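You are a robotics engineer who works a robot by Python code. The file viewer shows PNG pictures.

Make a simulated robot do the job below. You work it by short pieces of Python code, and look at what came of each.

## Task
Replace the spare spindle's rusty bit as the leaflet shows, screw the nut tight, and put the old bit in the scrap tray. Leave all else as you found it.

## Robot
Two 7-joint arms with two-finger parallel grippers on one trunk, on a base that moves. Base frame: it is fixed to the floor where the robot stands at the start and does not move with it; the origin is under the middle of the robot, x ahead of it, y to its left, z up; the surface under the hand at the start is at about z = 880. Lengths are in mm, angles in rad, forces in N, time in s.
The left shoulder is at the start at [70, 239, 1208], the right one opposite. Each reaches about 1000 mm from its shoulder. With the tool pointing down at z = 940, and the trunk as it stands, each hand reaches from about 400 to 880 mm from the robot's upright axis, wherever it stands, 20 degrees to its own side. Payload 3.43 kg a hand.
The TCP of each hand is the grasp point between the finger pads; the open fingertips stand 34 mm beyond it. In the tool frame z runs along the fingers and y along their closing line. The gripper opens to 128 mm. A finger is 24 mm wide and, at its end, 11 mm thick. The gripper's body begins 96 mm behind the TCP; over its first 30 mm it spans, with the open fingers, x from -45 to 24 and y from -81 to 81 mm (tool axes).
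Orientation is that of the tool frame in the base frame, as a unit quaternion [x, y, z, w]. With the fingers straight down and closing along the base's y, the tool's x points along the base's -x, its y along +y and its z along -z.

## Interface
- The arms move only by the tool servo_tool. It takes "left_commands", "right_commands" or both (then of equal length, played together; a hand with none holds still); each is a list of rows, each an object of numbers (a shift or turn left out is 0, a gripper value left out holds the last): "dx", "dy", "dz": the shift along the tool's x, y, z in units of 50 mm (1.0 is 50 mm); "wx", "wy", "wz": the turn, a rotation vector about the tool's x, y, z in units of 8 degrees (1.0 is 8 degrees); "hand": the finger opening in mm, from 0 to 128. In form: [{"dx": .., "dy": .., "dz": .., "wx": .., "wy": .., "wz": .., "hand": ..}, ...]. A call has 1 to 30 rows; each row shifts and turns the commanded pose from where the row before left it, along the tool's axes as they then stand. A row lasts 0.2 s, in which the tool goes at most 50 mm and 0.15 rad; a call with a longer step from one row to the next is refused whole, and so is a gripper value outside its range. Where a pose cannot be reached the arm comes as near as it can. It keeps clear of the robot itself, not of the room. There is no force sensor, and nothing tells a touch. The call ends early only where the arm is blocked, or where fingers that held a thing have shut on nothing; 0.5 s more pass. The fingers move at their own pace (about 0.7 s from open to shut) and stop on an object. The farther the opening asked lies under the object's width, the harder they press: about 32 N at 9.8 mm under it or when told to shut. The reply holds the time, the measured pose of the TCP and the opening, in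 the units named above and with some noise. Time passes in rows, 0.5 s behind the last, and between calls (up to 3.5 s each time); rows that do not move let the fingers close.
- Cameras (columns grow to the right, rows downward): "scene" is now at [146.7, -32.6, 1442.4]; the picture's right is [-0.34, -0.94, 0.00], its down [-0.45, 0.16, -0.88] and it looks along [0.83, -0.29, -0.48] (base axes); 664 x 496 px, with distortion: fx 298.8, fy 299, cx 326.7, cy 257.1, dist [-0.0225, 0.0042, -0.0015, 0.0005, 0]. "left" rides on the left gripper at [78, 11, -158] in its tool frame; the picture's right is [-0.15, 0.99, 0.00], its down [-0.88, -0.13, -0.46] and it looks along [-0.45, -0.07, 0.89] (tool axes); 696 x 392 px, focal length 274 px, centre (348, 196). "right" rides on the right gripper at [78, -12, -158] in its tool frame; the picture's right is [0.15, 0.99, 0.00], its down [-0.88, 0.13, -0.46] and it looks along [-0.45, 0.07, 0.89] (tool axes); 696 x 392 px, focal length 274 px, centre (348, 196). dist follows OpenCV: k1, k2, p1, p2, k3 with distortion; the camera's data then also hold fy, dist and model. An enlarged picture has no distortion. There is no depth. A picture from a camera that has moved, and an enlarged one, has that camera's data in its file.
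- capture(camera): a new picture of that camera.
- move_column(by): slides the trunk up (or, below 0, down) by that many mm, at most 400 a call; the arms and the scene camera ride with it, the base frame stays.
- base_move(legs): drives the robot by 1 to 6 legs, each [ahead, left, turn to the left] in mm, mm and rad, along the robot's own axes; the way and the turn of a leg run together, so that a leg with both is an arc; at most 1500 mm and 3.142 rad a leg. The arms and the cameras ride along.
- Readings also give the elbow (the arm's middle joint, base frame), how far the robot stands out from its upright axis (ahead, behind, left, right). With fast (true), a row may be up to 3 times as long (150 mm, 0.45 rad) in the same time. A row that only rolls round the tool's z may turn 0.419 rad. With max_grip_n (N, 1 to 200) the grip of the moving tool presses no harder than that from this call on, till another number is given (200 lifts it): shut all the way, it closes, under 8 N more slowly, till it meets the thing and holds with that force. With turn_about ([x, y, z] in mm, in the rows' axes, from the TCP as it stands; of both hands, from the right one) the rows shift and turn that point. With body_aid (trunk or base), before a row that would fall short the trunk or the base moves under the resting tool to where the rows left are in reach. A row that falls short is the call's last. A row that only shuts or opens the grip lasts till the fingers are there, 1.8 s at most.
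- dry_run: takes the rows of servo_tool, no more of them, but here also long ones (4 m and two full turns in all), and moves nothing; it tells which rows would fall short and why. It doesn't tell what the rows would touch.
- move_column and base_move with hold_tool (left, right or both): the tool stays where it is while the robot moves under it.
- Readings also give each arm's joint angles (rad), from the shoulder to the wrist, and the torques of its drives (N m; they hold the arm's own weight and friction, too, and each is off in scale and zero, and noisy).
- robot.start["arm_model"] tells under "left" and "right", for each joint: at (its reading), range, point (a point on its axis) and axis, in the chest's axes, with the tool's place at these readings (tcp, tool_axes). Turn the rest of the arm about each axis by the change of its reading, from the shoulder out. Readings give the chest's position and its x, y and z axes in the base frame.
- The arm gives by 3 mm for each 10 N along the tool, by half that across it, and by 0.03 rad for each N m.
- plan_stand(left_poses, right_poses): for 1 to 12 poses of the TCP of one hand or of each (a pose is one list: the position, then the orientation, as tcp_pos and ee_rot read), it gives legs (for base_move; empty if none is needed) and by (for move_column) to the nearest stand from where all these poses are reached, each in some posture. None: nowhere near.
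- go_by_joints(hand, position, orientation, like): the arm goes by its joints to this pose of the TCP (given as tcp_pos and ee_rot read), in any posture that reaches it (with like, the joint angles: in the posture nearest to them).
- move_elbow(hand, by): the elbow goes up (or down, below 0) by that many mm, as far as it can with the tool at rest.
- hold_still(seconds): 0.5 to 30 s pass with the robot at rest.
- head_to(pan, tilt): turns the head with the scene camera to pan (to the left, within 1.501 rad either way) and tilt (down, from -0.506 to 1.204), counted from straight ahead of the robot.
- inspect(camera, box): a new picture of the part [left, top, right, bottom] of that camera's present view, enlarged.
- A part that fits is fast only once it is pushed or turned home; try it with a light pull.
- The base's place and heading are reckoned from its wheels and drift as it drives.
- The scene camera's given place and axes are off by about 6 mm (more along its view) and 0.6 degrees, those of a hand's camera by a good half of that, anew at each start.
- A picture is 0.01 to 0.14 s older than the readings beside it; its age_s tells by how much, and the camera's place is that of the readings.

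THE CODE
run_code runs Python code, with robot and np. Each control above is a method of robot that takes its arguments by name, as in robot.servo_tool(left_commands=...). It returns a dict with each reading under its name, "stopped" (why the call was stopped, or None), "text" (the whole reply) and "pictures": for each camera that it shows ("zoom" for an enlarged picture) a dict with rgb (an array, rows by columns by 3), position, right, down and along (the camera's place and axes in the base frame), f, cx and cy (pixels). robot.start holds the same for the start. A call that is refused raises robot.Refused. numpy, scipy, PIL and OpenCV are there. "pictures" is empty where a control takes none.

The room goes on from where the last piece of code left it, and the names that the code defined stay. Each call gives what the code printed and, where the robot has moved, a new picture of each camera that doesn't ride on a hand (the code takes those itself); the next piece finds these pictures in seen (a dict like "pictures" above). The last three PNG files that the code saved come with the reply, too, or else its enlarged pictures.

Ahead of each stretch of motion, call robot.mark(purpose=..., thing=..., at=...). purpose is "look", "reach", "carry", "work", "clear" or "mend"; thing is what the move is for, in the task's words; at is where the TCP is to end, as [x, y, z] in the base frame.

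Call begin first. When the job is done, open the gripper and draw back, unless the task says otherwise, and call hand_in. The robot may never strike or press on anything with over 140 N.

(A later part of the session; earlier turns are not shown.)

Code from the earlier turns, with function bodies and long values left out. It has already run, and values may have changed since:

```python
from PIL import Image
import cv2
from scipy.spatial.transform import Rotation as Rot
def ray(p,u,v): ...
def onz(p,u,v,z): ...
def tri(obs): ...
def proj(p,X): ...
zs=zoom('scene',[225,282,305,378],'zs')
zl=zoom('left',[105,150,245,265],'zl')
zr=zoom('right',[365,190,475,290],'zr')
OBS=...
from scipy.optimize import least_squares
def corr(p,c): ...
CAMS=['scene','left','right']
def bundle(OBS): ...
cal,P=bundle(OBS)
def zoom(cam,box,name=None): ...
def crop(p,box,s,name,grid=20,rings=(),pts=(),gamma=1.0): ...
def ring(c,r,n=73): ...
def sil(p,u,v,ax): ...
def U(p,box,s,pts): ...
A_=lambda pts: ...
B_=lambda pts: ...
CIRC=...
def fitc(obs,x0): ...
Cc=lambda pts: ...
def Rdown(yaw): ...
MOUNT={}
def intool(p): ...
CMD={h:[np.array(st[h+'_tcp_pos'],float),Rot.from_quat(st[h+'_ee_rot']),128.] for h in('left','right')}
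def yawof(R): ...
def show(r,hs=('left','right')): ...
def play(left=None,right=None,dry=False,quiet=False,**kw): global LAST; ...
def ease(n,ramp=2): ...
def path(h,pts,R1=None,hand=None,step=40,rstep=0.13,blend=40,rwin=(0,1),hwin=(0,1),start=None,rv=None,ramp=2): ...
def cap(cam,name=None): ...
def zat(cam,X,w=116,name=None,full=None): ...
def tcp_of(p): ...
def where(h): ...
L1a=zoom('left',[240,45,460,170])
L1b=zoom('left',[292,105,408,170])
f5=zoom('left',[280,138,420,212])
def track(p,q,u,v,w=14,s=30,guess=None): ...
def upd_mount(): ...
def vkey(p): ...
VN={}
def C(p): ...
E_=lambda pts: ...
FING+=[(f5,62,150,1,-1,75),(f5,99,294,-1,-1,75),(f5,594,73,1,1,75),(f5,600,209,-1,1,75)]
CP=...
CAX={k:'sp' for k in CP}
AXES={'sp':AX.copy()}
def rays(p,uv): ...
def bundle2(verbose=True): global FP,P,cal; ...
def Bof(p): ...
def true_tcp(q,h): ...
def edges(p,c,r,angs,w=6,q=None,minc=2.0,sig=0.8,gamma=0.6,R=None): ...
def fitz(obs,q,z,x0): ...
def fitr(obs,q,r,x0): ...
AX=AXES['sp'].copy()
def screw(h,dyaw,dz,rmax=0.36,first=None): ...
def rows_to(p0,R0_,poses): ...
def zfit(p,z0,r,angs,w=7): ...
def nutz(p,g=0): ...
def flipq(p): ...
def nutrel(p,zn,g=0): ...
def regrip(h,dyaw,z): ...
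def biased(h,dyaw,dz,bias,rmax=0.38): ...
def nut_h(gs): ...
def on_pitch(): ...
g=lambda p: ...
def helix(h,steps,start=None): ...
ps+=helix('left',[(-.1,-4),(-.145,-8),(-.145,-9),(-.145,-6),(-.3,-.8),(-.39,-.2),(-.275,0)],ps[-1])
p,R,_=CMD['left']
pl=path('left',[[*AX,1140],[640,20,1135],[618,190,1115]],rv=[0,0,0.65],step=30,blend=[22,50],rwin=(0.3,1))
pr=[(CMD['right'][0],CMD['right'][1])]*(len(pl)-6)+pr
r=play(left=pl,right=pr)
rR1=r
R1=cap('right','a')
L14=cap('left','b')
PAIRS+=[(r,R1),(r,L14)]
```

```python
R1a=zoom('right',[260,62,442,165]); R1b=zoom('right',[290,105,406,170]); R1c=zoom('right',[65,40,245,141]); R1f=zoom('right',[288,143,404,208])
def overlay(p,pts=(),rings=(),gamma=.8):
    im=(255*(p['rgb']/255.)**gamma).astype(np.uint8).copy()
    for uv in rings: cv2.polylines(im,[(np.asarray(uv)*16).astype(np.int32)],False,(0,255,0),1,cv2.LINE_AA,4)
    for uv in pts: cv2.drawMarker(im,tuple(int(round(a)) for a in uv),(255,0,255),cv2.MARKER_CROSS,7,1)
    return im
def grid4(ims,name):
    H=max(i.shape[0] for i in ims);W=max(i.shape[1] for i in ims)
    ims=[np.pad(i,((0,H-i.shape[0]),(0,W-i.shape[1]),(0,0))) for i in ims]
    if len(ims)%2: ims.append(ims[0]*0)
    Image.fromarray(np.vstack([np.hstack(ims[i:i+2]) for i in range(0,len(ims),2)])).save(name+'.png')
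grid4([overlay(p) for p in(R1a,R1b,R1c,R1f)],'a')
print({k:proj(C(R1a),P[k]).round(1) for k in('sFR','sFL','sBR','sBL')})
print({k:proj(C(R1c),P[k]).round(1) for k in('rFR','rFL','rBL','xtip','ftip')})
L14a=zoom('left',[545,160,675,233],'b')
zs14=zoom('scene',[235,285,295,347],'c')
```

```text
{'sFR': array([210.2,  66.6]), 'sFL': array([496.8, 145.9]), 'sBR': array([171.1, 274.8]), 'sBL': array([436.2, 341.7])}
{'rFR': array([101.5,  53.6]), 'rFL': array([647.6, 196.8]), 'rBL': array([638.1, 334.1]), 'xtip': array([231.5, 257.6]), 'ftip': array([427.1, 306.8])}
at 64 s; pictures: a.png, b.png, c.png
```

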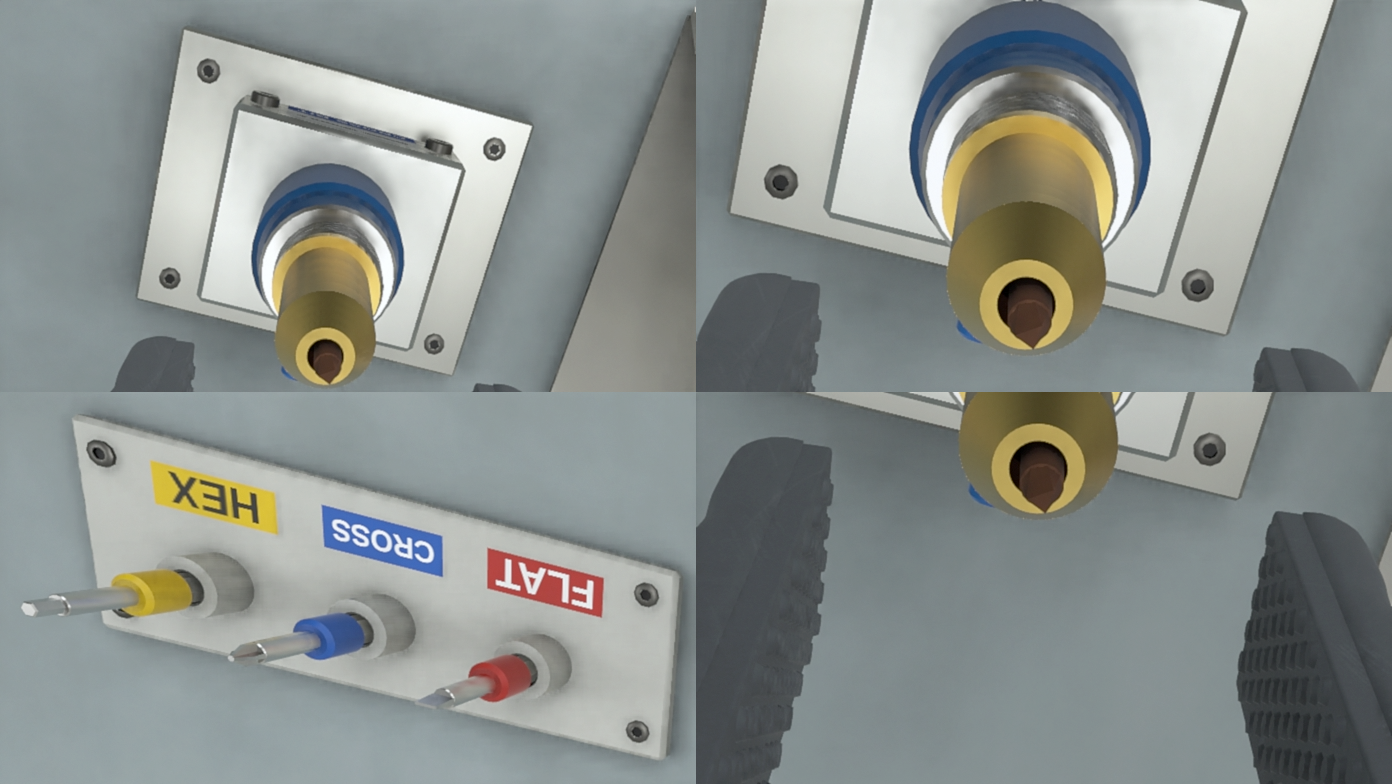

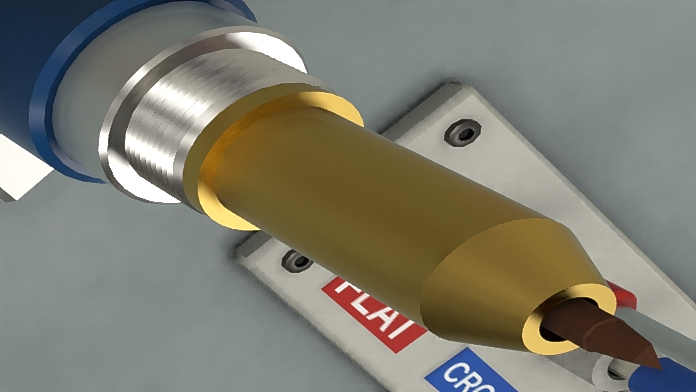

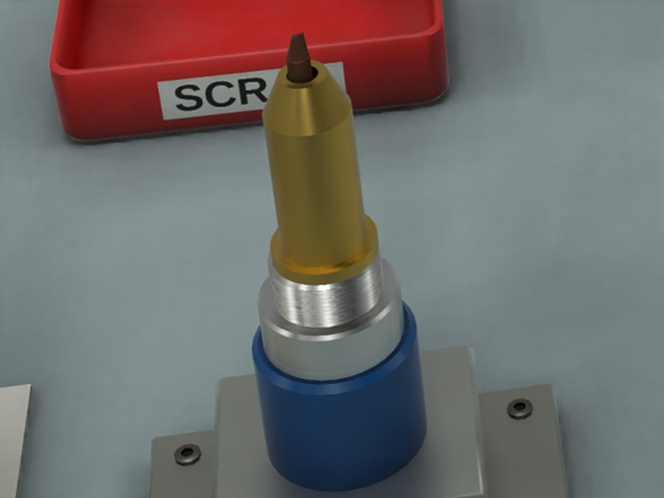

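```python
OBS['sFR']+=[(R1a,208,70.5)];OBS['sFL']+=[(R1a,494,149)];OBS['sBR']+=[(R1b,84.5,182)];OBS['sBL']+=[(R1b,501.5,285.5)]
OBS['rFR']+=[(R1c,99.5,61)];OBS['rFL']+=[(R1c,645,202)];OBS['rBL']+=[(R1c,636,339),(L14a,463,134)];OBS['xtip']+=[(R1c,229,265)]
OBS['tip']+=[(R1b,337,349),(L14a,658,371)]
OBS['cFR']=[(R1a,185,29),(L1a,162,215),(zl,272,42),(zr,245,42)]
OBS['cBR']=[(R1b,34,212),(L1b,255,373)]
OBS['cBL']=[(R1b,530,334),(L1b,686,60)]
FING+=[(R1f,135,56,1,-1,51.8),(R1f,580,120,1,1,51.8),(R1f,541,292,-1,1,51.8)]
upd_mount(); bundle2(False)
CIRC['silver']=[o for o in CIRC['silver']]
CIRC['blue_in']=edges(L14a,[*AX,969],20.4,np.arange(-70,31,10),w=6)+edges(zs14,[*AX,969],20.4,np.arange(-70,71,20),w=5)+edges(zl,[*AX,969],20.4,np.arange(-70,71,20),w=4)
CP['blue_in']=[969,20.4];CAX['blue_in']='sp'
bundle2(True); AX=AXES['sp'].copy()
for p,u,v in((zs,209,472),(zs,206,453),(zs,495,426),(zs,495,408)):
    c=P['cFR'] if u>400 else P['cFR']+P['cBL']-P['cBR']
    print(sil(C(p),u,v,c[:2]))
print(sil(C(zl),281,35,P['cFR'][:2]),sil(C(zr),242,34,P['cFR'][:2]))
rg=lambda p:[proj(C(p),ring([*AX,z],r)) for z,r in((969,20.4),(984,20.3),(1002,15.3),(1005,15),(1050.3,12.2),(1062.2,6.9))]
grid4([overlay(p,rings=rg(p)) for p in(R1b,L14a,zs14)],'a')
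```

```text
mount [  77.352   11.144 -157.822] [0.533 0.7   0.215] [0.0012, 0.0015, 0.0009]
rms 0.87 worst [(('fing', 'left'), np.float64(6.2)), (('tip', 'right'), np.float64(-4.9)), (('nut_top', 'left'), np.float64(4.2)), (('nut_top', 'left'), np.float64(4.1)), (('rFR', 'right'), np.float64(-3.4)), (('vn', 'right'), np.float64(-2.8))]
fing [ 1.184 32.732 11.709] [0.229 1.271 0.104]
axis sp [690.333 -67.15 ] [0.459 0.435]
scene [ -3.911  -0.285 -14.758] [-0.028 -0.013  0.183]
left [ 1.312 -0.296  5.122] [ 0.08  -0.185 -0.046]
right [-0.871 -0.357  2.377] [-0.115  0.626 -0.016]
{'nut_top': [1012.5, 21.9], 'nut_in': [1012.5, 12.6], 'nut_bot': [994.4, 22.2], 'sl_sh': [1051.8, 12.2], 'sl_top': [1063.7, 6.8], 'sl_hole': [1063.7, 4.3], 'silver': [985.6, 20.1], 'blue': [968.8, 23.9]}
rms 0.93 worst [(('fing', 'left'), np.float64(6.2)), (('tip', 'right'), np.float64(-6.1)), (('nut_top', 'left'), np.float64(4.2)), (('nut_top', 'left'), np.float64(4.1)), (('blue_in', 'scene'), np.float64(3.8)), (('rFR', 'right'), np.float64(-3.5))]
fing [ 1.185 32.576 11.712] [0.23  1.285 0.104]
axis sp [690.029 -67.3  ] [0.447 0.433]
scene [ -4.258   0.462 -13.679] [0.035 0.007 0.258]
left [ 0.962 -0.234  4.84 ] [ 0.073 -0.111 -0.029]
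right [-1.055 -0.385  2.345] [-0.139  0.673 -0.002]
('left', np.float64(518.7), np.float64(228.2), np.float64(1337.3)) [-0.7    0.465  0.165] [-1.832  0.348 -0.849]
('left', np.float64(634.8), np.float64(-17.7), np.float64(1289.5)) [ 1.204 -0.409  0.101] [0.415 0.611 0.216]
('left', np.float64(635.2), np.float64(-9.8), np.float64(1180.1)) [0.145 0.223 0.164] [ 0.588 -0.608 -1.339]
('left', np.float64(688.0), np.float64(224.3), np.float64(1271.1)) [-0.463 -0.105 -0.439] [ 0.325 -1.335 -0.867]
('right', np.float64(380.9), np.float64(-262.0), np.float64(1399.3)) [ 0.003 -0.157  0.182] [ 3.176 -0.391 -1.616]
('right', np.float64(612.1), np.float64(-75.9), np.float64(1295.8)) [-0.576 -1.606 -0.804] [0.046 0.969 2.253]
sFR [ 644.6 -113.9  896.9] [0.5 0.5 1.6]
sFL [660.4  -9.5 896.8] [0.5 0.5 1.6]
sBR [ 719.5 -125.3  896.9] [0.6 0.6 1.6]
tip [ 689.6  -69.1 1078. ] [0.4 0.4 1.5]
boltR [649.6 -92.5 913.7] [0.6 0.6 1.7]
boltL [659.6 -31.  913. ] [0.7 0.6 1.7]
rBL [ 720.3 -233.2  892.8] [0.7 0.7 1.7]
rFL [ 671.  -225.6  892.7] [0.6 0.7 1.7]
rFR [ 644.5 -402.7  892.7] [0.8 1.  1.7]
rBR [ 693.9 -410.2  892.7] [0.9 1.  1.7]
xtip [ 689.5 -318.7  970.1] [0.7 0.8 1.6]
ftip [ 698.4 -264.9  969.4] [0.7 0.7 1.6]
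htip [ 683.  -373.8  968. ] [1.2 1.  1.9]
sBL [735.3 -20.7 896.9] [0.6 0.5 1.7]
cFR [ 632.2 -123.   894. ] [0.6 0.6 1.7]
cBR [ 729.4 -138.1  893.2] [0.9 0.8 2.9]
cBL [747.1 -11.8 896.8] [1.  0.5 3.1]
{'nut_top': [1013.1, 21.9], 'nut_in': [1013.2, 12.6], 'nut_bot': [995.2, 22.3], 'sl_sh': [1052.3, 12.2], 'sl_top': [1064.2, 6.8], 'sl_hole': [1064.2, 4.3], 'silver': [986.3, 20.0], 'blue': [969.6, 23.8], 'blue_in': [971.7, 20.7]}
(0.0, 884.2)
(-0.3, 896.3)
(-0.8, 883.7)
(-1.4, 895.3)
(-0.7, 886.0) (0.0, 884.5)
at 64 s; pictures: a.png
```

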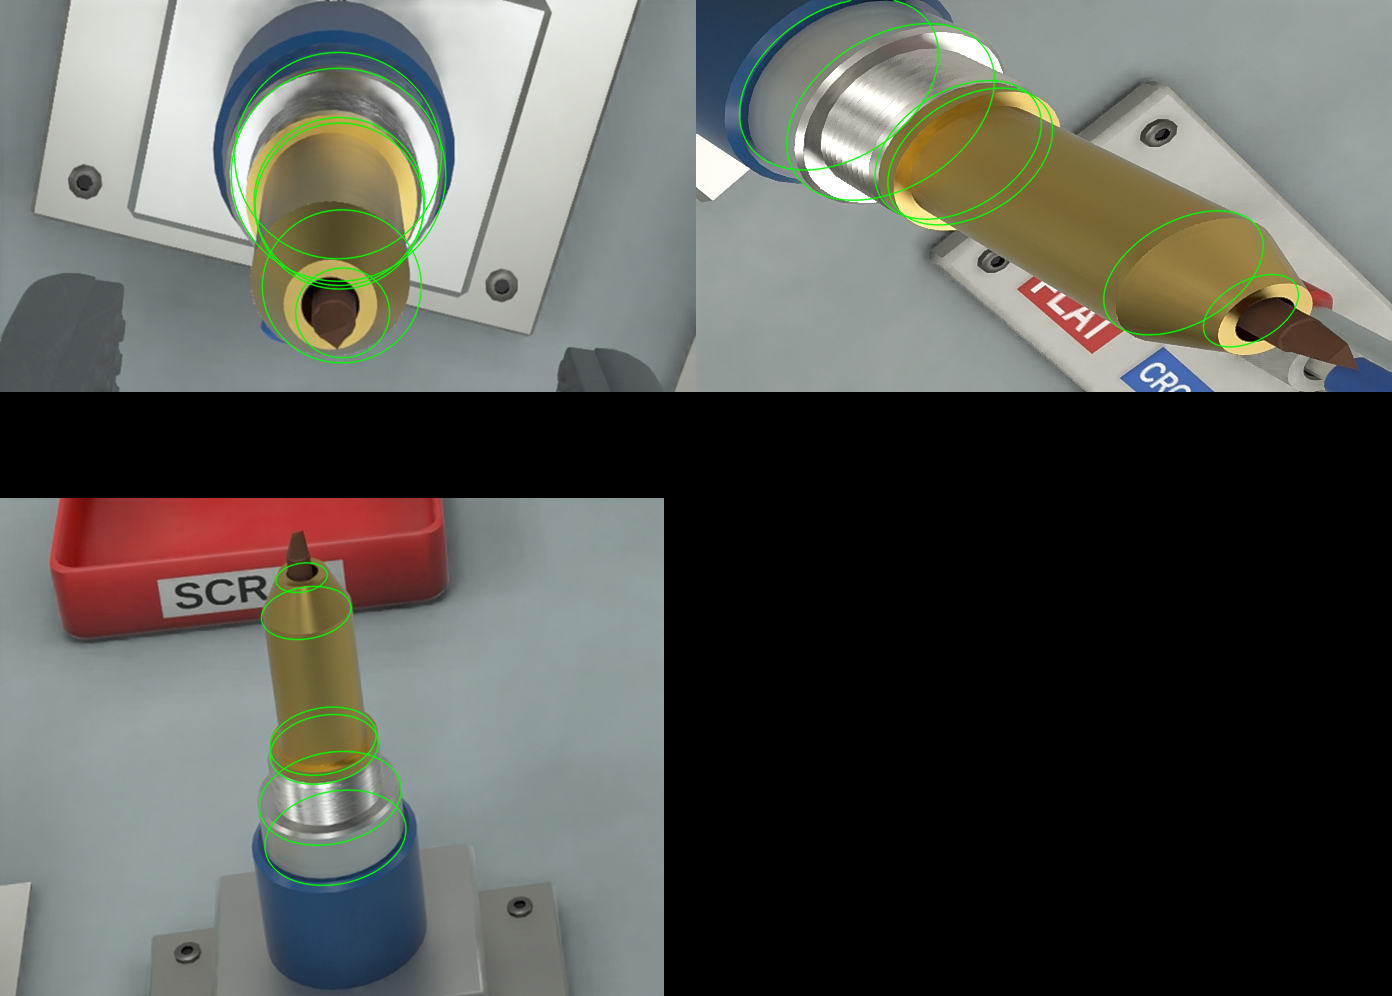

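```python
t,R=true_tcp(C(R1b),'right'); print('true',t,(R*CMD['right'][1].inv()).as_rotvec(),'cmd',CMD['right'][0],'read',rR1['right_tcp_pos'],tcp_of(R1b)[0])
zt=CP['sl_top'][0]
c,_e=fitz(edges(R1b,[AX[0]-.2,AX[1]-.8,zt],6.9,np.arange(-140,141,10),w=8),C(R1b),zt,[*AX,7]); print('sleeve top',c,_e)
off=t[:2]-(np.array(rR1['right_tcp_pos'])[:2]+tcp_of(R1b)[0][:2])/2; print('offset',off)
tgt=c[:2]-off
robot.mark(purpose='reach',thing='sleeve',at=[*map(float,tgt),1056])
r=play(right=path('right',[[*tgt,1056]],hand=40,step=25)); rR2=r
R2=cap('right'); PAIRS.append((r,R2)); where('right')
R2a=zoom('right',[240,75,460,199]); R2b=zoom('right',[290,145,406,210]); L15a=zoom('left',[550,165,690,244]); zs15=zoom('scene',[235,285,295,347])
grid4([overlay(p) for p in(R2a,R2b,L15a,zs15)],'a')
```

```text
true [ 687.661  -68.969 1137.72 ] [0.002 0.003 0.002] cmd [ 690.342  -68.32  1135.   ] read [689.5, -67.5, 1137.9] [ 689.413  -68.379 1137.745]
sleeve top [690.118 -67.955   6.423] 0.41553011546505303
offset [-1.796 -1.03 ]
t 65.7 stopped None chest [5.3, -0.0, 1208.1]
right pos [691.2, -66.3, 1057.3] err [-0.7  0.6  1.3] roterr [ 0.004 -0.     0.004] yaw -0.046 gap 39.8
   q [1.758, 0.309, -1.646, 1.335, -1.396, 1.588, -2.073] tau [23.85, 1.35, 11.19, -2.16, -0.05, -0.02, -0.09] elbow [481.7, -340.6, 1284.6]
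right now [ 690.6  -68.9 1056.7] err [-1.3 -2.   0.7] [0.0039, 0.0009, 0.0032]
at 66 s; pictures: scene, a.png
```

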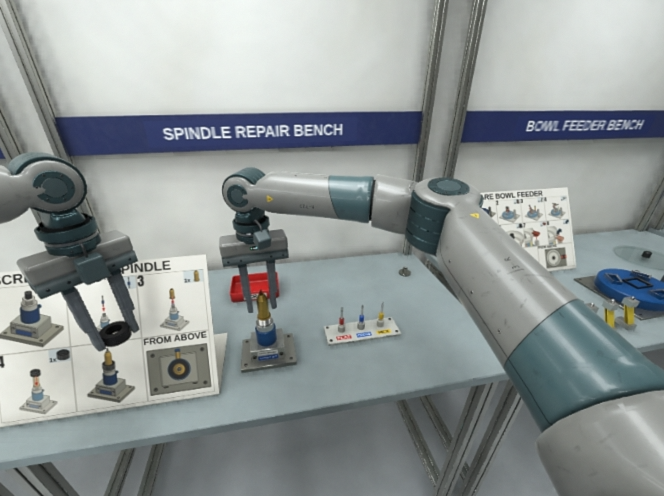

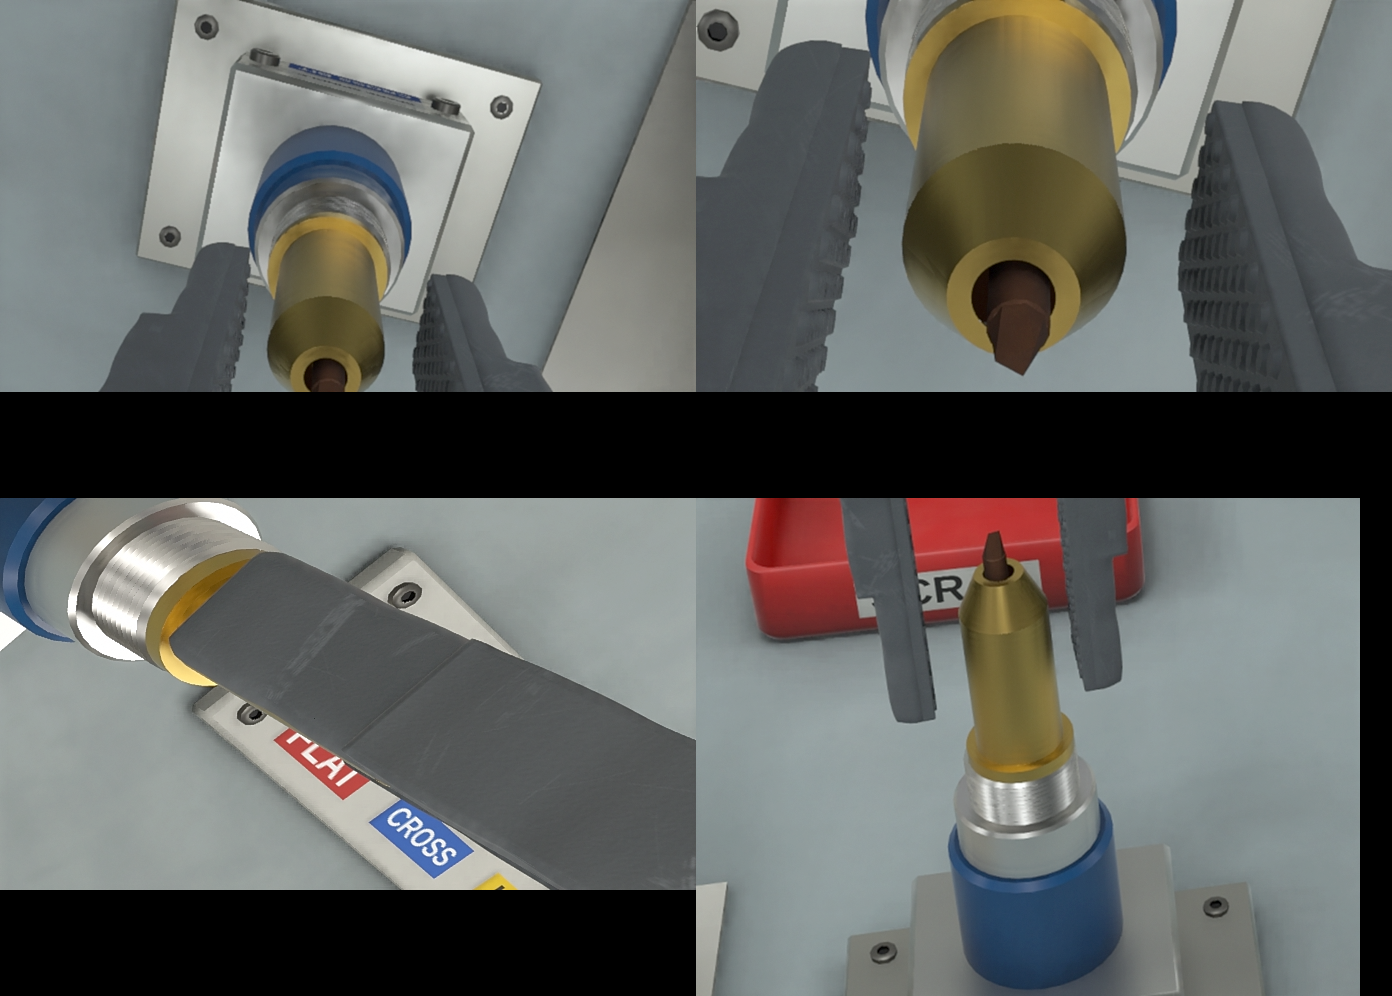

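```python
OBS['sFR']+=[(R2a,206,27)];OBS['sFL']+=[(R2a,501.5,107)];OBS['sBR']+=[(R2b,21.5,31)];OBS['tip']+=[(R2b,327,375)]
OBS['sBR']+=[(zs15,519.5,408)];OBS['sBL']+=[(zs15,187.5,453.5)]
FING+=[(R2b,173,51,1,-1,39.9),(R2b,519,101,1,1,39.9)]
FING=[f for f in FING if not(f[0] is f5 and f[1]==600)]
XF=[(zs15,239,220,R2b,1,1,39.9),(zs15,390,192.5,R2b,1,-1,39.9)]
def bundle2(verbose=True):
    global cal,P,FP
    keys=list(OBS); ck=list(CIRC); ak=list(AXES)
    pics={id(o[0]):o[0] for v in list(OBS.values())+list(CIRC.values()) for o in v}
    for o in XF: pics[id(o[0])]=o[0]; pics[id(o[3])]=o[3]
    vk=sorted({vkey(p) for p in pics.values() if p['cam']!='scene'}); pk={i:vkey(p) for i,p in pics.items()}
    x0=[];ix={}
    def add(n,v): ix[n]=slice(len(x0),len(x0)+len(v)); x0.extend(v)
    for c in CAMS: add(('c',c),cal[c])
    for k in vk: add(('v',k),VN.get(k,np.zeros(6)))
    for k in keys: add(('p',k),P[k] if k in P else tri([(C(p),u,v) for p,u,v in OBS[k]])[0])
    for k in ck: add(('r',k),CP[k])
    for k in ak: add(('a',k),AXES[k])
    add('f',FP)
    grp={k:{} for k in ck}
    for k in ck:
        for p,u,v in CIRC[k]: grp[k].setdefault(id(p),[]).append((u,v))
    def res(x,lab=None):
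        r=[];Q={}
        def put(n,v):
            v=np.atleast_1d(v); r.extend(v)
            if lab is not None: lab.extend([n]*len(v))
        for i,p in pics.items():
            q=corr(p,x[ix['c',p['cam']]]); Q[i]=q if p['cam']=='scene' else corr(q,x[ix['v',pk[i]]])
        for k in keys:
            for p,u,v in OBS[k]: put((k,p['cam']),(proj(Q[id(p)],x[ix['p',k]])-[u,v])/(2.5 if 'tip' in k or k[0]=='c' else 1.0))
        for k in ck:
            z,rad=x[ix['r',k]]; a=x[ix['a',CAX[k]]]
            for i,uv in grp[k].items():
                q=Q[i]; d=rays(q,uv); t=(z-q['position'][2])/d[:,2]; X=q['position']+d*t[:,None]
                put((k,q['cam']),(np.linalg.norm(X[:,:2]-a,axis=1)-rad)/np.hypot(0.1,1.0*t/q['f']))
        e,zf,xf=x[ix['f']]
        for p,u,v,sx,sy,g in FING: put(('fing',p['cam']),(proj(corr(intool(p),x[ix['c',p['cam']]]),[sx*xf,sy*(g/2+e),zf])-[u,v])/2.5)
        for p,u,v,ph,sx,sy,g in XF:
            m=corr(MOUNT[ph['cam']],x[ix['c',ph['cam']]]); q=Q[id(ph)]
            X=q['position']+Bof(q)@Bof(m).T@(np.array([sx*xf,sy*(g/2+e),zf])-m['position'])
            put(('xf',p['cam']),(proj(Q[id(p)],X)-[u,v])/1.5)
        put('fp',[(zf-33.5)/1.0,(e-1)/2,(xf-12)/.5])
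        for c,s in zip(CAMS,(1,.55,.55)): put(('cal',c),x[ix['c',c]]/(s*np.array([3.5,3.5,8,.007,.007,.007])))
        for k in vk: put(('vn',k[0]),x[ix['v',k]]/np.array([.8,.8,.8,.002,.002,.002]))
        s=np.array([x[ix['p',k]] for k in('sFR','sFL','sBR','sBL')]); put('lvl',(s[:,2]-s[:,2].mean())/.2); put('ctr',(s[:,:2].mean(0)-x[ix['a','sp']])/0.3)
        s=np.array([x[ix['p',k]] for k in('rFR','rFL','rBR','rBL')]); put('lvl',(s[:,2]-s[:,2].mean())/.2)
        return np.array(r)
    s=least_squares(res,np.array(x0,float),x_scale='jac',loss='soft_l1',f_scale=2,max_nfev=12,ftol=1e-4); x=s.x
    sd=np.sqrt(np.diag(np.linalg.inv(s.jac.T@s.jac)))
    cal={c:x[ix['c',c]] for c in CAMS}; P={k:x[ix['p',k]] for k in keys}; FP=x[ix['f']]
    for k in vk: VN[k]=x[ix['v',k]]
    for k in ck: CP[k]=x[ix['r',k]]
    for k in ak: AXES[k]=x[ix['a',k]]
    lab=[];f=res(x,lab); print('rms',np.sqrt((f**2).mean()).round(2),'worst',[(lab[i],float(f[i].round(1))) for i in np.argsort(-abs(f))[:6]])
    print('fing',FP,sd[ix['f']])
    for k in ak: print('axis',k,AXES[k],sd[ix['a',k]])
    for c in CAMS: print(c,cal[c][:3],cal[c][3:]*57.3)
    if verbose:
        for k in vk: print(k[0],np.array(k[1:4]),VN[k][:3],VN[k][3:]*1000)
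        for k in keys: print(k,P[k].round(1),sd[ix['p',k]].round(1))
    print({k:np.round(v,1).tolist() for k,v in CP.items()})
upd_mount(); bundle2(); AX=AXES['sp'].copy()
t,R=true_tcp(C(R2b),'right'); print('true',t,(R*CMD['right'][1].inv()).as_rotvec(),'cmd',CMD['right'][0])
for k,r_,an in(('sl_top',6.9,130),('sl_sh',12.2,100)):
    z=CP[k][0]; print(k,fitz(edges(R2b,[AX[0]-.2,AX[1]-.7,z],r_,np.arange(-an,an+1,10),w=8),C(R2b),z,[*AX,r_]))
```

```text
mount [  77.384   11.423 -157.77 ] [0.511 1.028 0.251] [0.0011, 0.0014, 0.0009]
rms 0.74 worst [(('nut_top', 'left'), 4.3), (('nut_top', 'left'), 4.1), (('blue_in', 'scene'), 3.8), (('blue_in', 'scene'), 3.5), (('tip', 'left'), 2.8), (('blue_in', 'left'), 2.7)]
fing [ 0.834 32.881 11.676] [0.161 0.967 0.096]
axis sp [690.555 -68.37 ] [0.483 0.456]
scene [ -2.517   2.128 -13.481] [ 0.062 -0.041  0.23 ]
left [ 0.523 -0.388  6.565] [ 0.103 -0.079 -0.058]
right [0.084 0.023 4.133] [ 0.022  0.442 -0.009]
left [ 518.7  228.2 1337.3] [-0.909  0.305  0.236] [-1.299 -0.053 -0.92 ]
left [ 634.8  -17.7 1289.5] [ 1.058 -0.106  0.275] [0.194 0.924 0.204]
left [ 635.2   -9.8 1180.1] [0.116 0.341 0.628] [ 0.428 -0.509 -1.151]
left [ 688.   224.3 1271.1] [-0.333 -0.526 -0.879] [ 0.699 -0.869 -0.728]
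right [ 380.9 -262.  1399.3] [-0.1   -0.536 -0.128] [ 2.188 -0.498 -1.341]
right [ 612.1  -75.9 1295.8] [-0.407 -1.311 -0.505] [0.277 0.22  1.125]
right [ 613.   -77.  1214.6] [ 0.534  0.043 -0.677] [-0.034  1.959  0.953]
sFR [ 645.1 -115.   894.2] [0.5 0.5 1.4]
sFL [660.8 -10.3 894.1] [0.5 0.5 1.4]
sBR [ 720.2 -126.2  894.2] [0.6 0.6 1.4]
tip [ 689.8  -68.9 1077. ] [0.5 0.5 1.2]
boltR [650.  -93.6 911.1] [0.7 0.6 1.4]
boltL [660.1 -32.1 910.3] [0.7 0.6 1.4]
rBL [ 721.  -234.6  890.2] [0.7 0.7 1.4]
rFL [ 671.5 -227.   890.2] [0.6 0.7 1.4]
rFR [ 644.9 -404.6  890.2] [0.8 1.1 1.4]
rBR [ 694.5 -412.1  890.2] [0.9 1.1 1.4]
xtip [ 690.2 -320.2  967.6] [0.9 1.  1.5]
ftip [ 698.9 -266.2  966.9] [0.9 1.  1.5]
htip [ 683.1 -375.1  966.3] [2.4 1.5 2.9]
sBL [736.  -21.5 894.1] [0.6 0.5 1.4]
cFR [ 632.6 -124.   891.5] [0.7 0.8 2.1]
cBR [ 729.8 -138.8  891.8] [1.7 1.4 5.8]
cBL [747.5 -12.6 895. ] [1.9 0.8 5.9]
{'nut_top': [1010.7, 22.0], 'nut_in': [1010.8, 12.7], 'nut_bot': [992.7, 22.3], 'sl_sh': [1050.0, 12.2], 'sl_top': [1061.9, 6.8], 'sl_hole': [1061.9, 4.3], 'silver': [983.8, 20.1], 'blue': [967.1, 23.9], 'blue_in': [969.1, 20.7]}
true [ 690.349  -67.758 1057.429] [0.006 0.001 0.003] cmd [ 691.913  -66.926 1056.   ]
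sl_top (array([689.624, -69.551,   6.826]), np.float64(0.03617066605439678))
sl_sh (array([689.536, -69.516,  12.131]), np.float64(0.021062046219551434))
at 66 s; pictures: none, as the robot has not moved
```

```python
p,R,_=CMD['right']; p=p+[-0.5,-0.9,0]
r=play(right=[(p,R,30),(p,R,12.5)]); SLCMD=[p.copy(),R]; rR3=r
R3a=zoom('right',[240,75,460,199]); R3b=zoom('right',[290,145,406,210]); zs16=zoom('scene',[235,285,295,347]); PAIRS.append((r,R3a))
assert 21<r['right_finger_gap']<26
robot.mark(purpose='carry',thing='sleeve',at=[585,-175,935])
r=play(right=helix('right',[(0,d) for d in(2,5,9,14,18,18,15,9)])); rR4=r
R4a=zoom('right',[240,55,460,179]); R4b=zoom('right',[290,145,406,210]); L17a=zoom('left',[550,165,690,244]); zs17=zoom('scene',[225,250,305,335]); PAIRS.append((r,R4a))
grid4([overlay(p) for p in(R3b,R4b,L17a,zs17)],'a')
```

```text
t 66.3 stopped None chest [5.3, -0.0, 1208.1]
right pos [690.9, -68.3, 1057.4] err [-0.5 -0.5  1.4] roterr [ 0.004 -0.     0.004] yaw -0.046 gap 23.5
   q [1.758, 0.311, -1.646, 1.335, -1.396, 1.59, -2.075] tau [23.58, 1.68, 11.36, -1.79, 0.0, 0.1, -0.02] elbow [481.7, -340.6, 1284.6]
t 68.4 stopped None chest [5.2, 0.1, 1208.1]
right pos [690.4, -67.2, 1145.7] err [-1.   0.6 -0.3] roterr [ 0.004 -0.     0.004] yaw -0.046 gap 23.5
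   q [1.862, 0.281, -1.588, 1.248, -1.325, 1.714, -2.114] tau [24.68, 0.97, 11.06, -2.31, 0.11, 0.06, 0.03] elbow [470.9, -327.8, 1330.0]
at 68 s; pictures: scene, a.png
```

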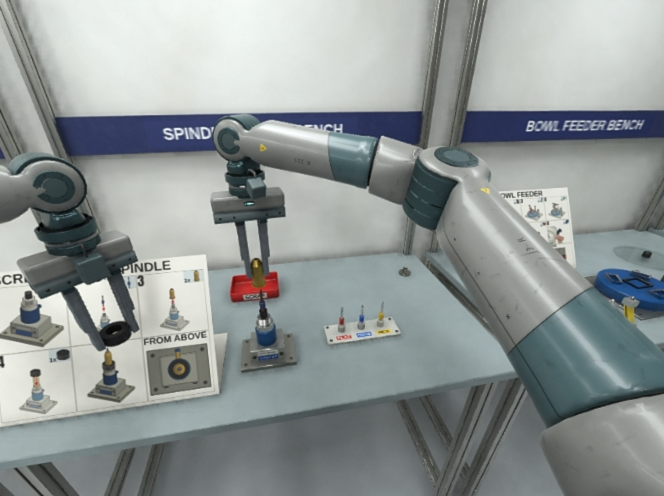

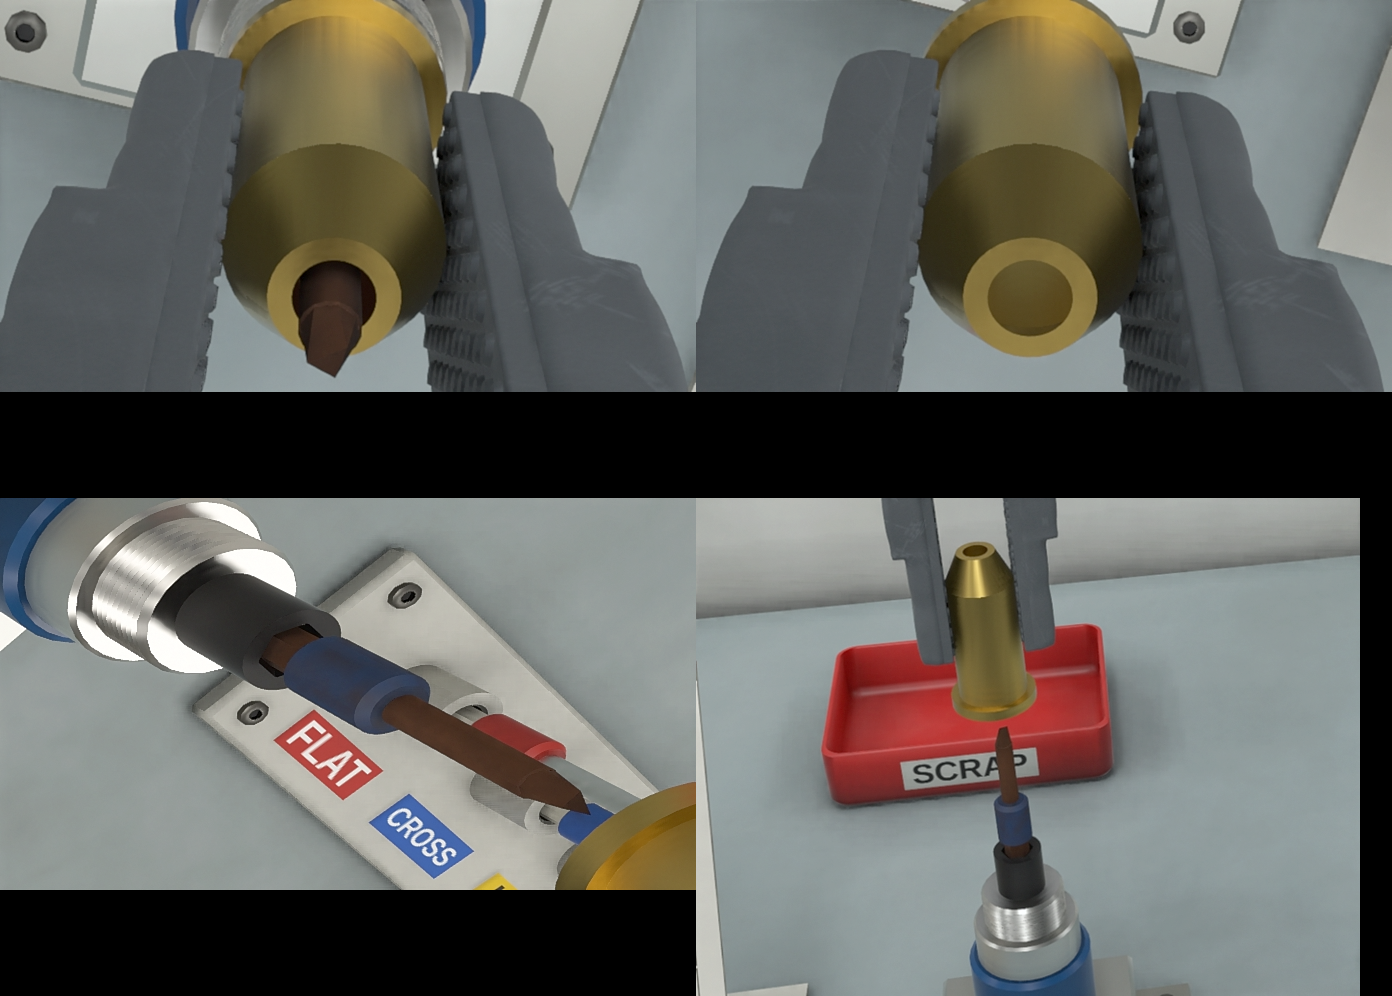

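```python
L17b=zoom('left',[555,168,671,233]); zs17b=zoom('scene',[235,285,295,347])
print(vkey(L17b)==vkey(L14a), L17b['position'],L14a['position'])
def conv(p,q,uv): return (np.array(uv)-[p['cx'],p['cy']])/p['f']*q['f']+[q['cx'],q['cy']]
u,v,s_=track(L17a,L17a,405,98); print(conv(L14a,L17a,(463,134)))
crop(L17b,(120,20,500,260),3,'a',gamma=.55); crop(zs17b,(250,20,390,320),4,'b',gamma=.6)
```

```text
False [ 688.   224.6 1271. ] [ 688.   224.3 1271.1]
[404.893  98.841]
at 68 s; pictures: a.png, b.png
```

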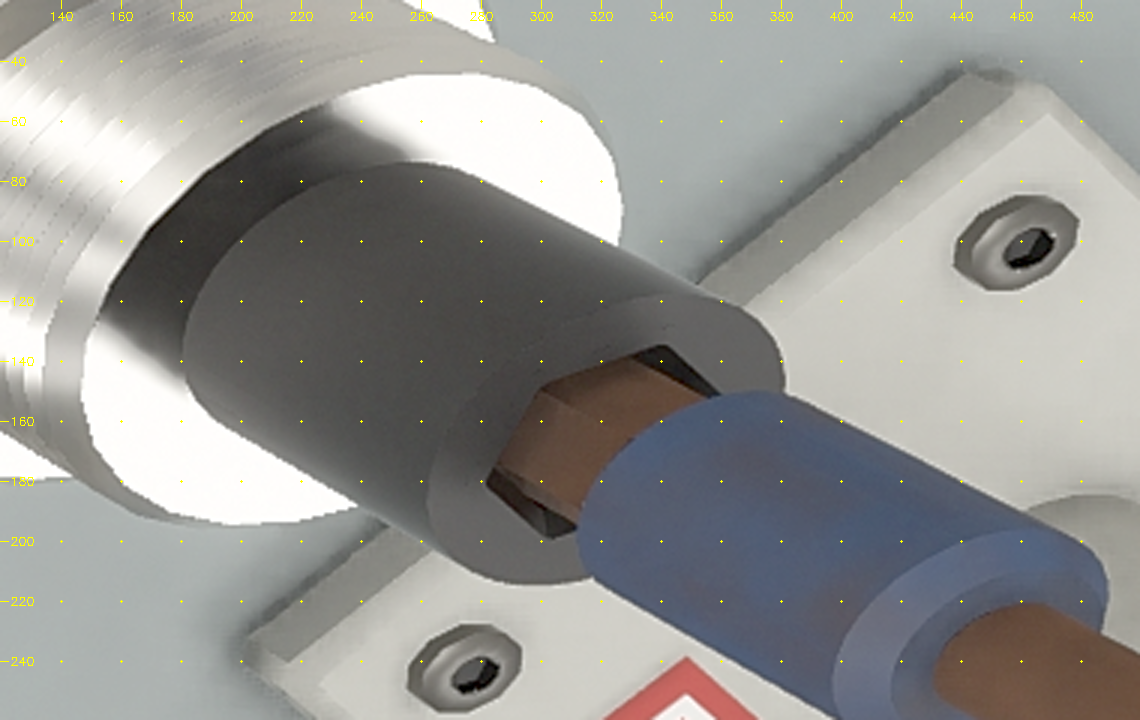

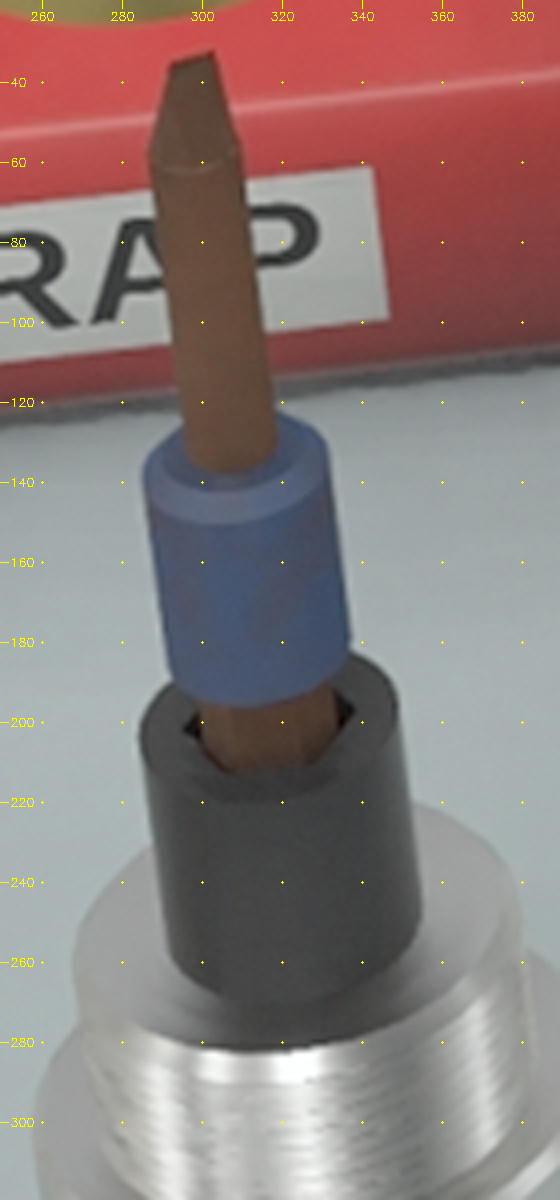

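```python
A_=lambda pts:U(L17b,(120,20),3,pts); B_=lambda pts:U(zs17b,(250,20),4,pts)
NEW={'thr_top':(A_([(82,385),(130,260),(240,150),(340,95),(450,73),(560,105),(622,205),(240,524),(140,490)])+B_([(75,965),(130,1030),(260,1051),(400,1025),(490,965),(500,860),(110,880)]),[1002,15]),
'ch_base':(A_([(183,355),(215,265),(300,192),(420,162),(205,412)]),[1002,9]),
'ch_top':(A_([(428,490),(460,555),(540,584),(783,375),(760,320),(690,295)])+B_([(140,738),(160,695),(398,705),(375,665),(260,802)]),[1020,9]),
'col_bot':(A_([(577,530),(610,460),(690,405),(760,390)])+B_([(170,675),(200,700),(250,706),(310,692),(349,655)]),[1024,6.5]),
'col_top':(A_([(833,680),(870,600),(950,545),(1020,526)])+B_([(143,482),(175,514),(230,524),(290,508),(328,465)]),[1040,6.5])}
for k,(o,x) in NEW.items(): CIRC[k]=o;CP[k]=x;CAX[k]='sp'
OBS['rBL']+=A_([(1029,247)]); OBS['rFL']+=A_([(475,675)])
CIRC.pop('blue_in');CP.pop('blue_in')
bundle2(False); AX=AXES['sp'].copy()
zc=CP['ch_top'][0]
for p,u,v in A_([(667,344),(540,388),(485,482),(552,539)])+B_([(182,730),(355,710)]):
    d=onz(C(p),u,v,zc)[:2]-AX; print(np.linalg.norm(d).round(2),np.degrees(np.arctan2(d[1],d[0])).round(1))
d=P['sFL']-P['sFR']; print('plate',np.degrees(np.arctan2(d[1],d[0]))); d=P['rFL']-P['rFR']; print('rack',np.degrees(np.arctan2(d[1],d[0])))
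print(sil(C(zs),209,472,(P['cFR']+P['cBL']-P['cBR'])[:2]),sil(C(zs),495,426,P['cFR'][:2]),P['cFR'],P['xtip'],P['tip'])
```

```text
rms 0.69 worst [(('nut_top', 'left'), 4.2), (('nut_top', 'left'), 4.1), (('thr_top', 'scene'), 3.1), (('thr_top', 'scene'), 2.9), (('tip', 'left'), -2.6), (('tip', 'left'), 2.5)]
fing [ 0.864 32.959 11.686] [0.156 0.954 0.096]
axis sp [690.574 -68.325] [0.452 0.449]
scene [ -2.127   2.293 -14.016] [ 0.08  -0.059  0.189]
left [ 0.696 -0.443  6.561] [ 0.1   -0.122 -0.073]
right [0.22  0.025 4.027] [ 0.026  0.409 -0.028]
{'nut_top': [1010.5, 22.0], 'nut_in': [1010.6, 12.7], 'nut_bot': [992.4, 22.2], 'sl_sh': [1049.8, 12.2], 'sl_top': [1061.8, 6.8], 'sl_hole': [1061.7, 4.3], 'silver': [983.7, 20.1], 'blue': [966.9, 23.9], 'thr_top': [999.6, 14.8], 'ch_base': [999.3, 9.2], 'ch_top': [1017.5, 9.1], 'col_bot': [1024.0, 6.5], 'col_top': [1039.9, 6.4]}
6.11 19.2
6.09 83.4
6.24 141.1
6.25 -156.7
6.19 78.9
5.92 -96.9
plate 81.45588509574458
rack 81.49418502479519
(-0.0, 881.0) (-1.2, 880.8) [ 632.559 -124.193  891.313] [ 690.216 -320.527  967.613] [ 689.667  -68.808 1077.217]
at 68 s; pictures: none, as the robot has not moved
```

```python
SD=np.array([585.,-175.])
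robot.mark(purpose='carry',thing='sleeve',at=[585,-175,937])
ps=path('right',[[*SD,1140],[*SD,955]],step=36,blend=100,ramp=1.6)[:-1]
R=CMD['right'][1]
ps+=[(np.array([*SD,z]),R) for z in(950,943,939,937)]
print([p[0].round(0).tolist() for p in ps])
r=play(right=ps,dry=True); assert 'short' not in r['text']
r=play(right=ps); rR5=r
R5=cap('right'); PAIRS.append((r,R5)); where('right')
R5b=zoom('right',[290,145,406,210]); R5a=zoom('right',[290,115,406,180])
S=cap('scene'); zs18=zat('scene',[*SD,905],83,None,S)
grid4([overlay(p) for p in(R5b,R5a,R5,zs18)],'a')
```

```text
[[683.0, -77.0, 1146.0], [661.0, -98.0, 1144.0], [636.0, -123.0, 1141.0], [613.0, -147.0, 1128.0], [595.0, -164.0, 1102.0], [587.0, -173.0, 1069.0], [585.0, -175.0, 1034.0], [585.0, -175.0, 998.0], [585.0, -175.0, 968.0], [585.0, -175.0, 950.0], [585.0, -175.0, 943.0], [585.0, -175.0, 939.0], [585.0, -175.0, 937.0]]
dry 13 every row is in reach
t 71.5 stopped None chest [5.1, -0.0, 1207.8]
right pos [585.1, -176.8, 937.9] err [ 0.1 -1.8  0.9] roterr [0.004 0.002 0.004] yaw -0.046 gap 23.5
   q [1.625, 0.658, -1.73, 1.861, -1.567, 1.433, -1.897] tau [20.33, 0.62, 12.34, -0.99, 0.04, 0.0, -0.12] elbow [427.1, -473.5, 1220.9]
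right now [ 584.9 -177.9  938.3] err [-0.1 -2.9  1.3] [0.0019, 0.0006, 0.0041]
at 71 s; pictures: scene, a.png
```

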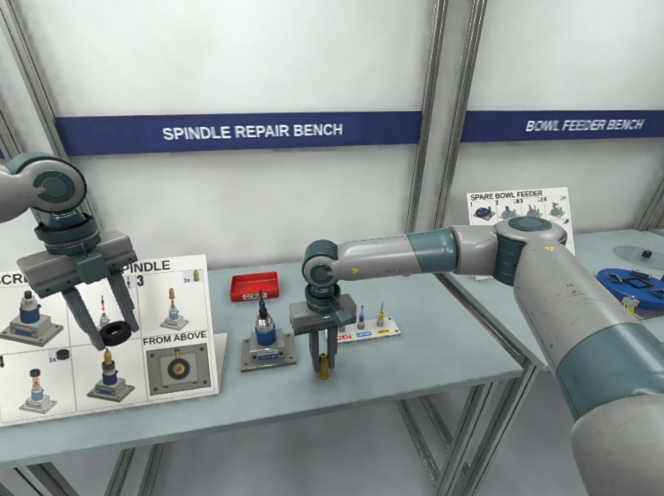

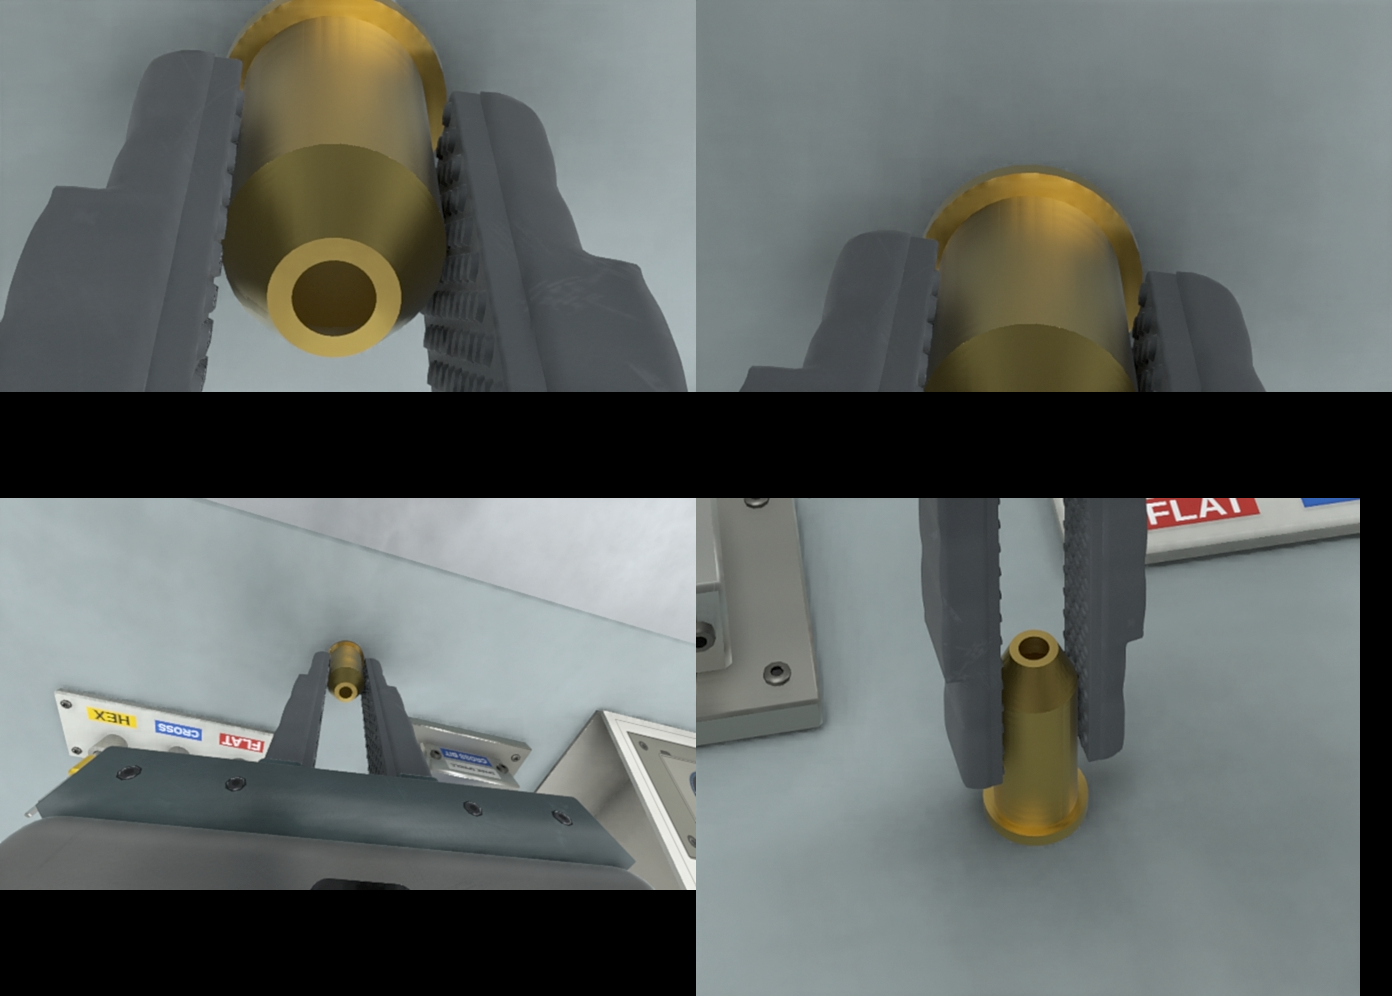

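```python
p,R,_=CMD['right']
robot.mark(purpose='clear',thing='sleeve',at=[585,-175,936])
r=play(right=[(p+[0,0,-1],R),(p+[0,0,-1],R,28),(p+[0,0,-1],R,42)]); rR6=r
R6a=zoom('right',[290,135,406,200]); zs19=zat('scene',[*SD,905],83,None,S)
BITC=np.array([691.3,-67.9])
robot.mark(purpose='reach',thing='rusty bit',at=[*map(float,BITC),1057])
ps=path('right',[[*SD,1030],[625,BITC[1],1062],[*BITC,1057]],step=32,blend=[40,30])
print([p[0].round(0).tolist() for p in ps])
r=play(right=ps); rR7=r
R7=cap('right'); PAIRS.append((r,R7)); where('right')
R7a=zoom('right',[240,75,460,199]); R7b=zoom('right',[290,145,406,210]); L20=zoom('left',[555,168,671,233]); zs20=zoom('scene',[235,285,295,347])
grid4([overlay(p) for p in(R7a,R7b,L20,zs20)],'a')
```

```text
t 72.5 stopped None chest [5.1, -0.0, 1207.8]
right pos [584.4, -174.9, 937.5] err [-0.6  0.1  1.5] roterr [0.004 0.004 0.004] yaw -0.046 gap 42.1
   q [1.623, 0.656, -1.731, 1.861, -1.567, 1.433, -1.895] tau [20.64, 0.26, 11.67, -0.62, 0.02, 0.04, -0.02] elbow [429.7, -474.7, 1221.6]
[[585.0, -175.0, 944.0], [585.0, -175.0, 965.0], [585.0, -175.0, 994.0], [588.0, -167.0, 1021.0], [596.0, -145.0, 1038.0], [606.0, -119.0, 1047.0], [616.0, -93.0, 1054.0], [634.0, -72.0, 1060.0], [662.0, -68.0, 1059.0], [683.0, -68.0, 1058.0], [691.0, -68.0, 1057.0]]
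t 75.2 stopped None chest [5.6, 0.5, 1208.1]
right pos [690.1, -67.9, 1059.2] err [-1.2  0.   2.2] roterr [0.    0.002 0.006] yaw -0.044 gap 42.1
   q [1.749, 0.311, -1.63, 1.335, -1.408, 1.604, -2.073] tau [24.12, 1.47, 10.72, -1.41, -0.09, 0.09, -0.01] elbow [482.8, -336.2, 1281.2]
right now [ 689.6  -69.3 1057.6] err [-1.7 -1.4  0.6] [-0.0012, 0.0009, 0.0031]
at 75 s; pictures: scene, a.png
```

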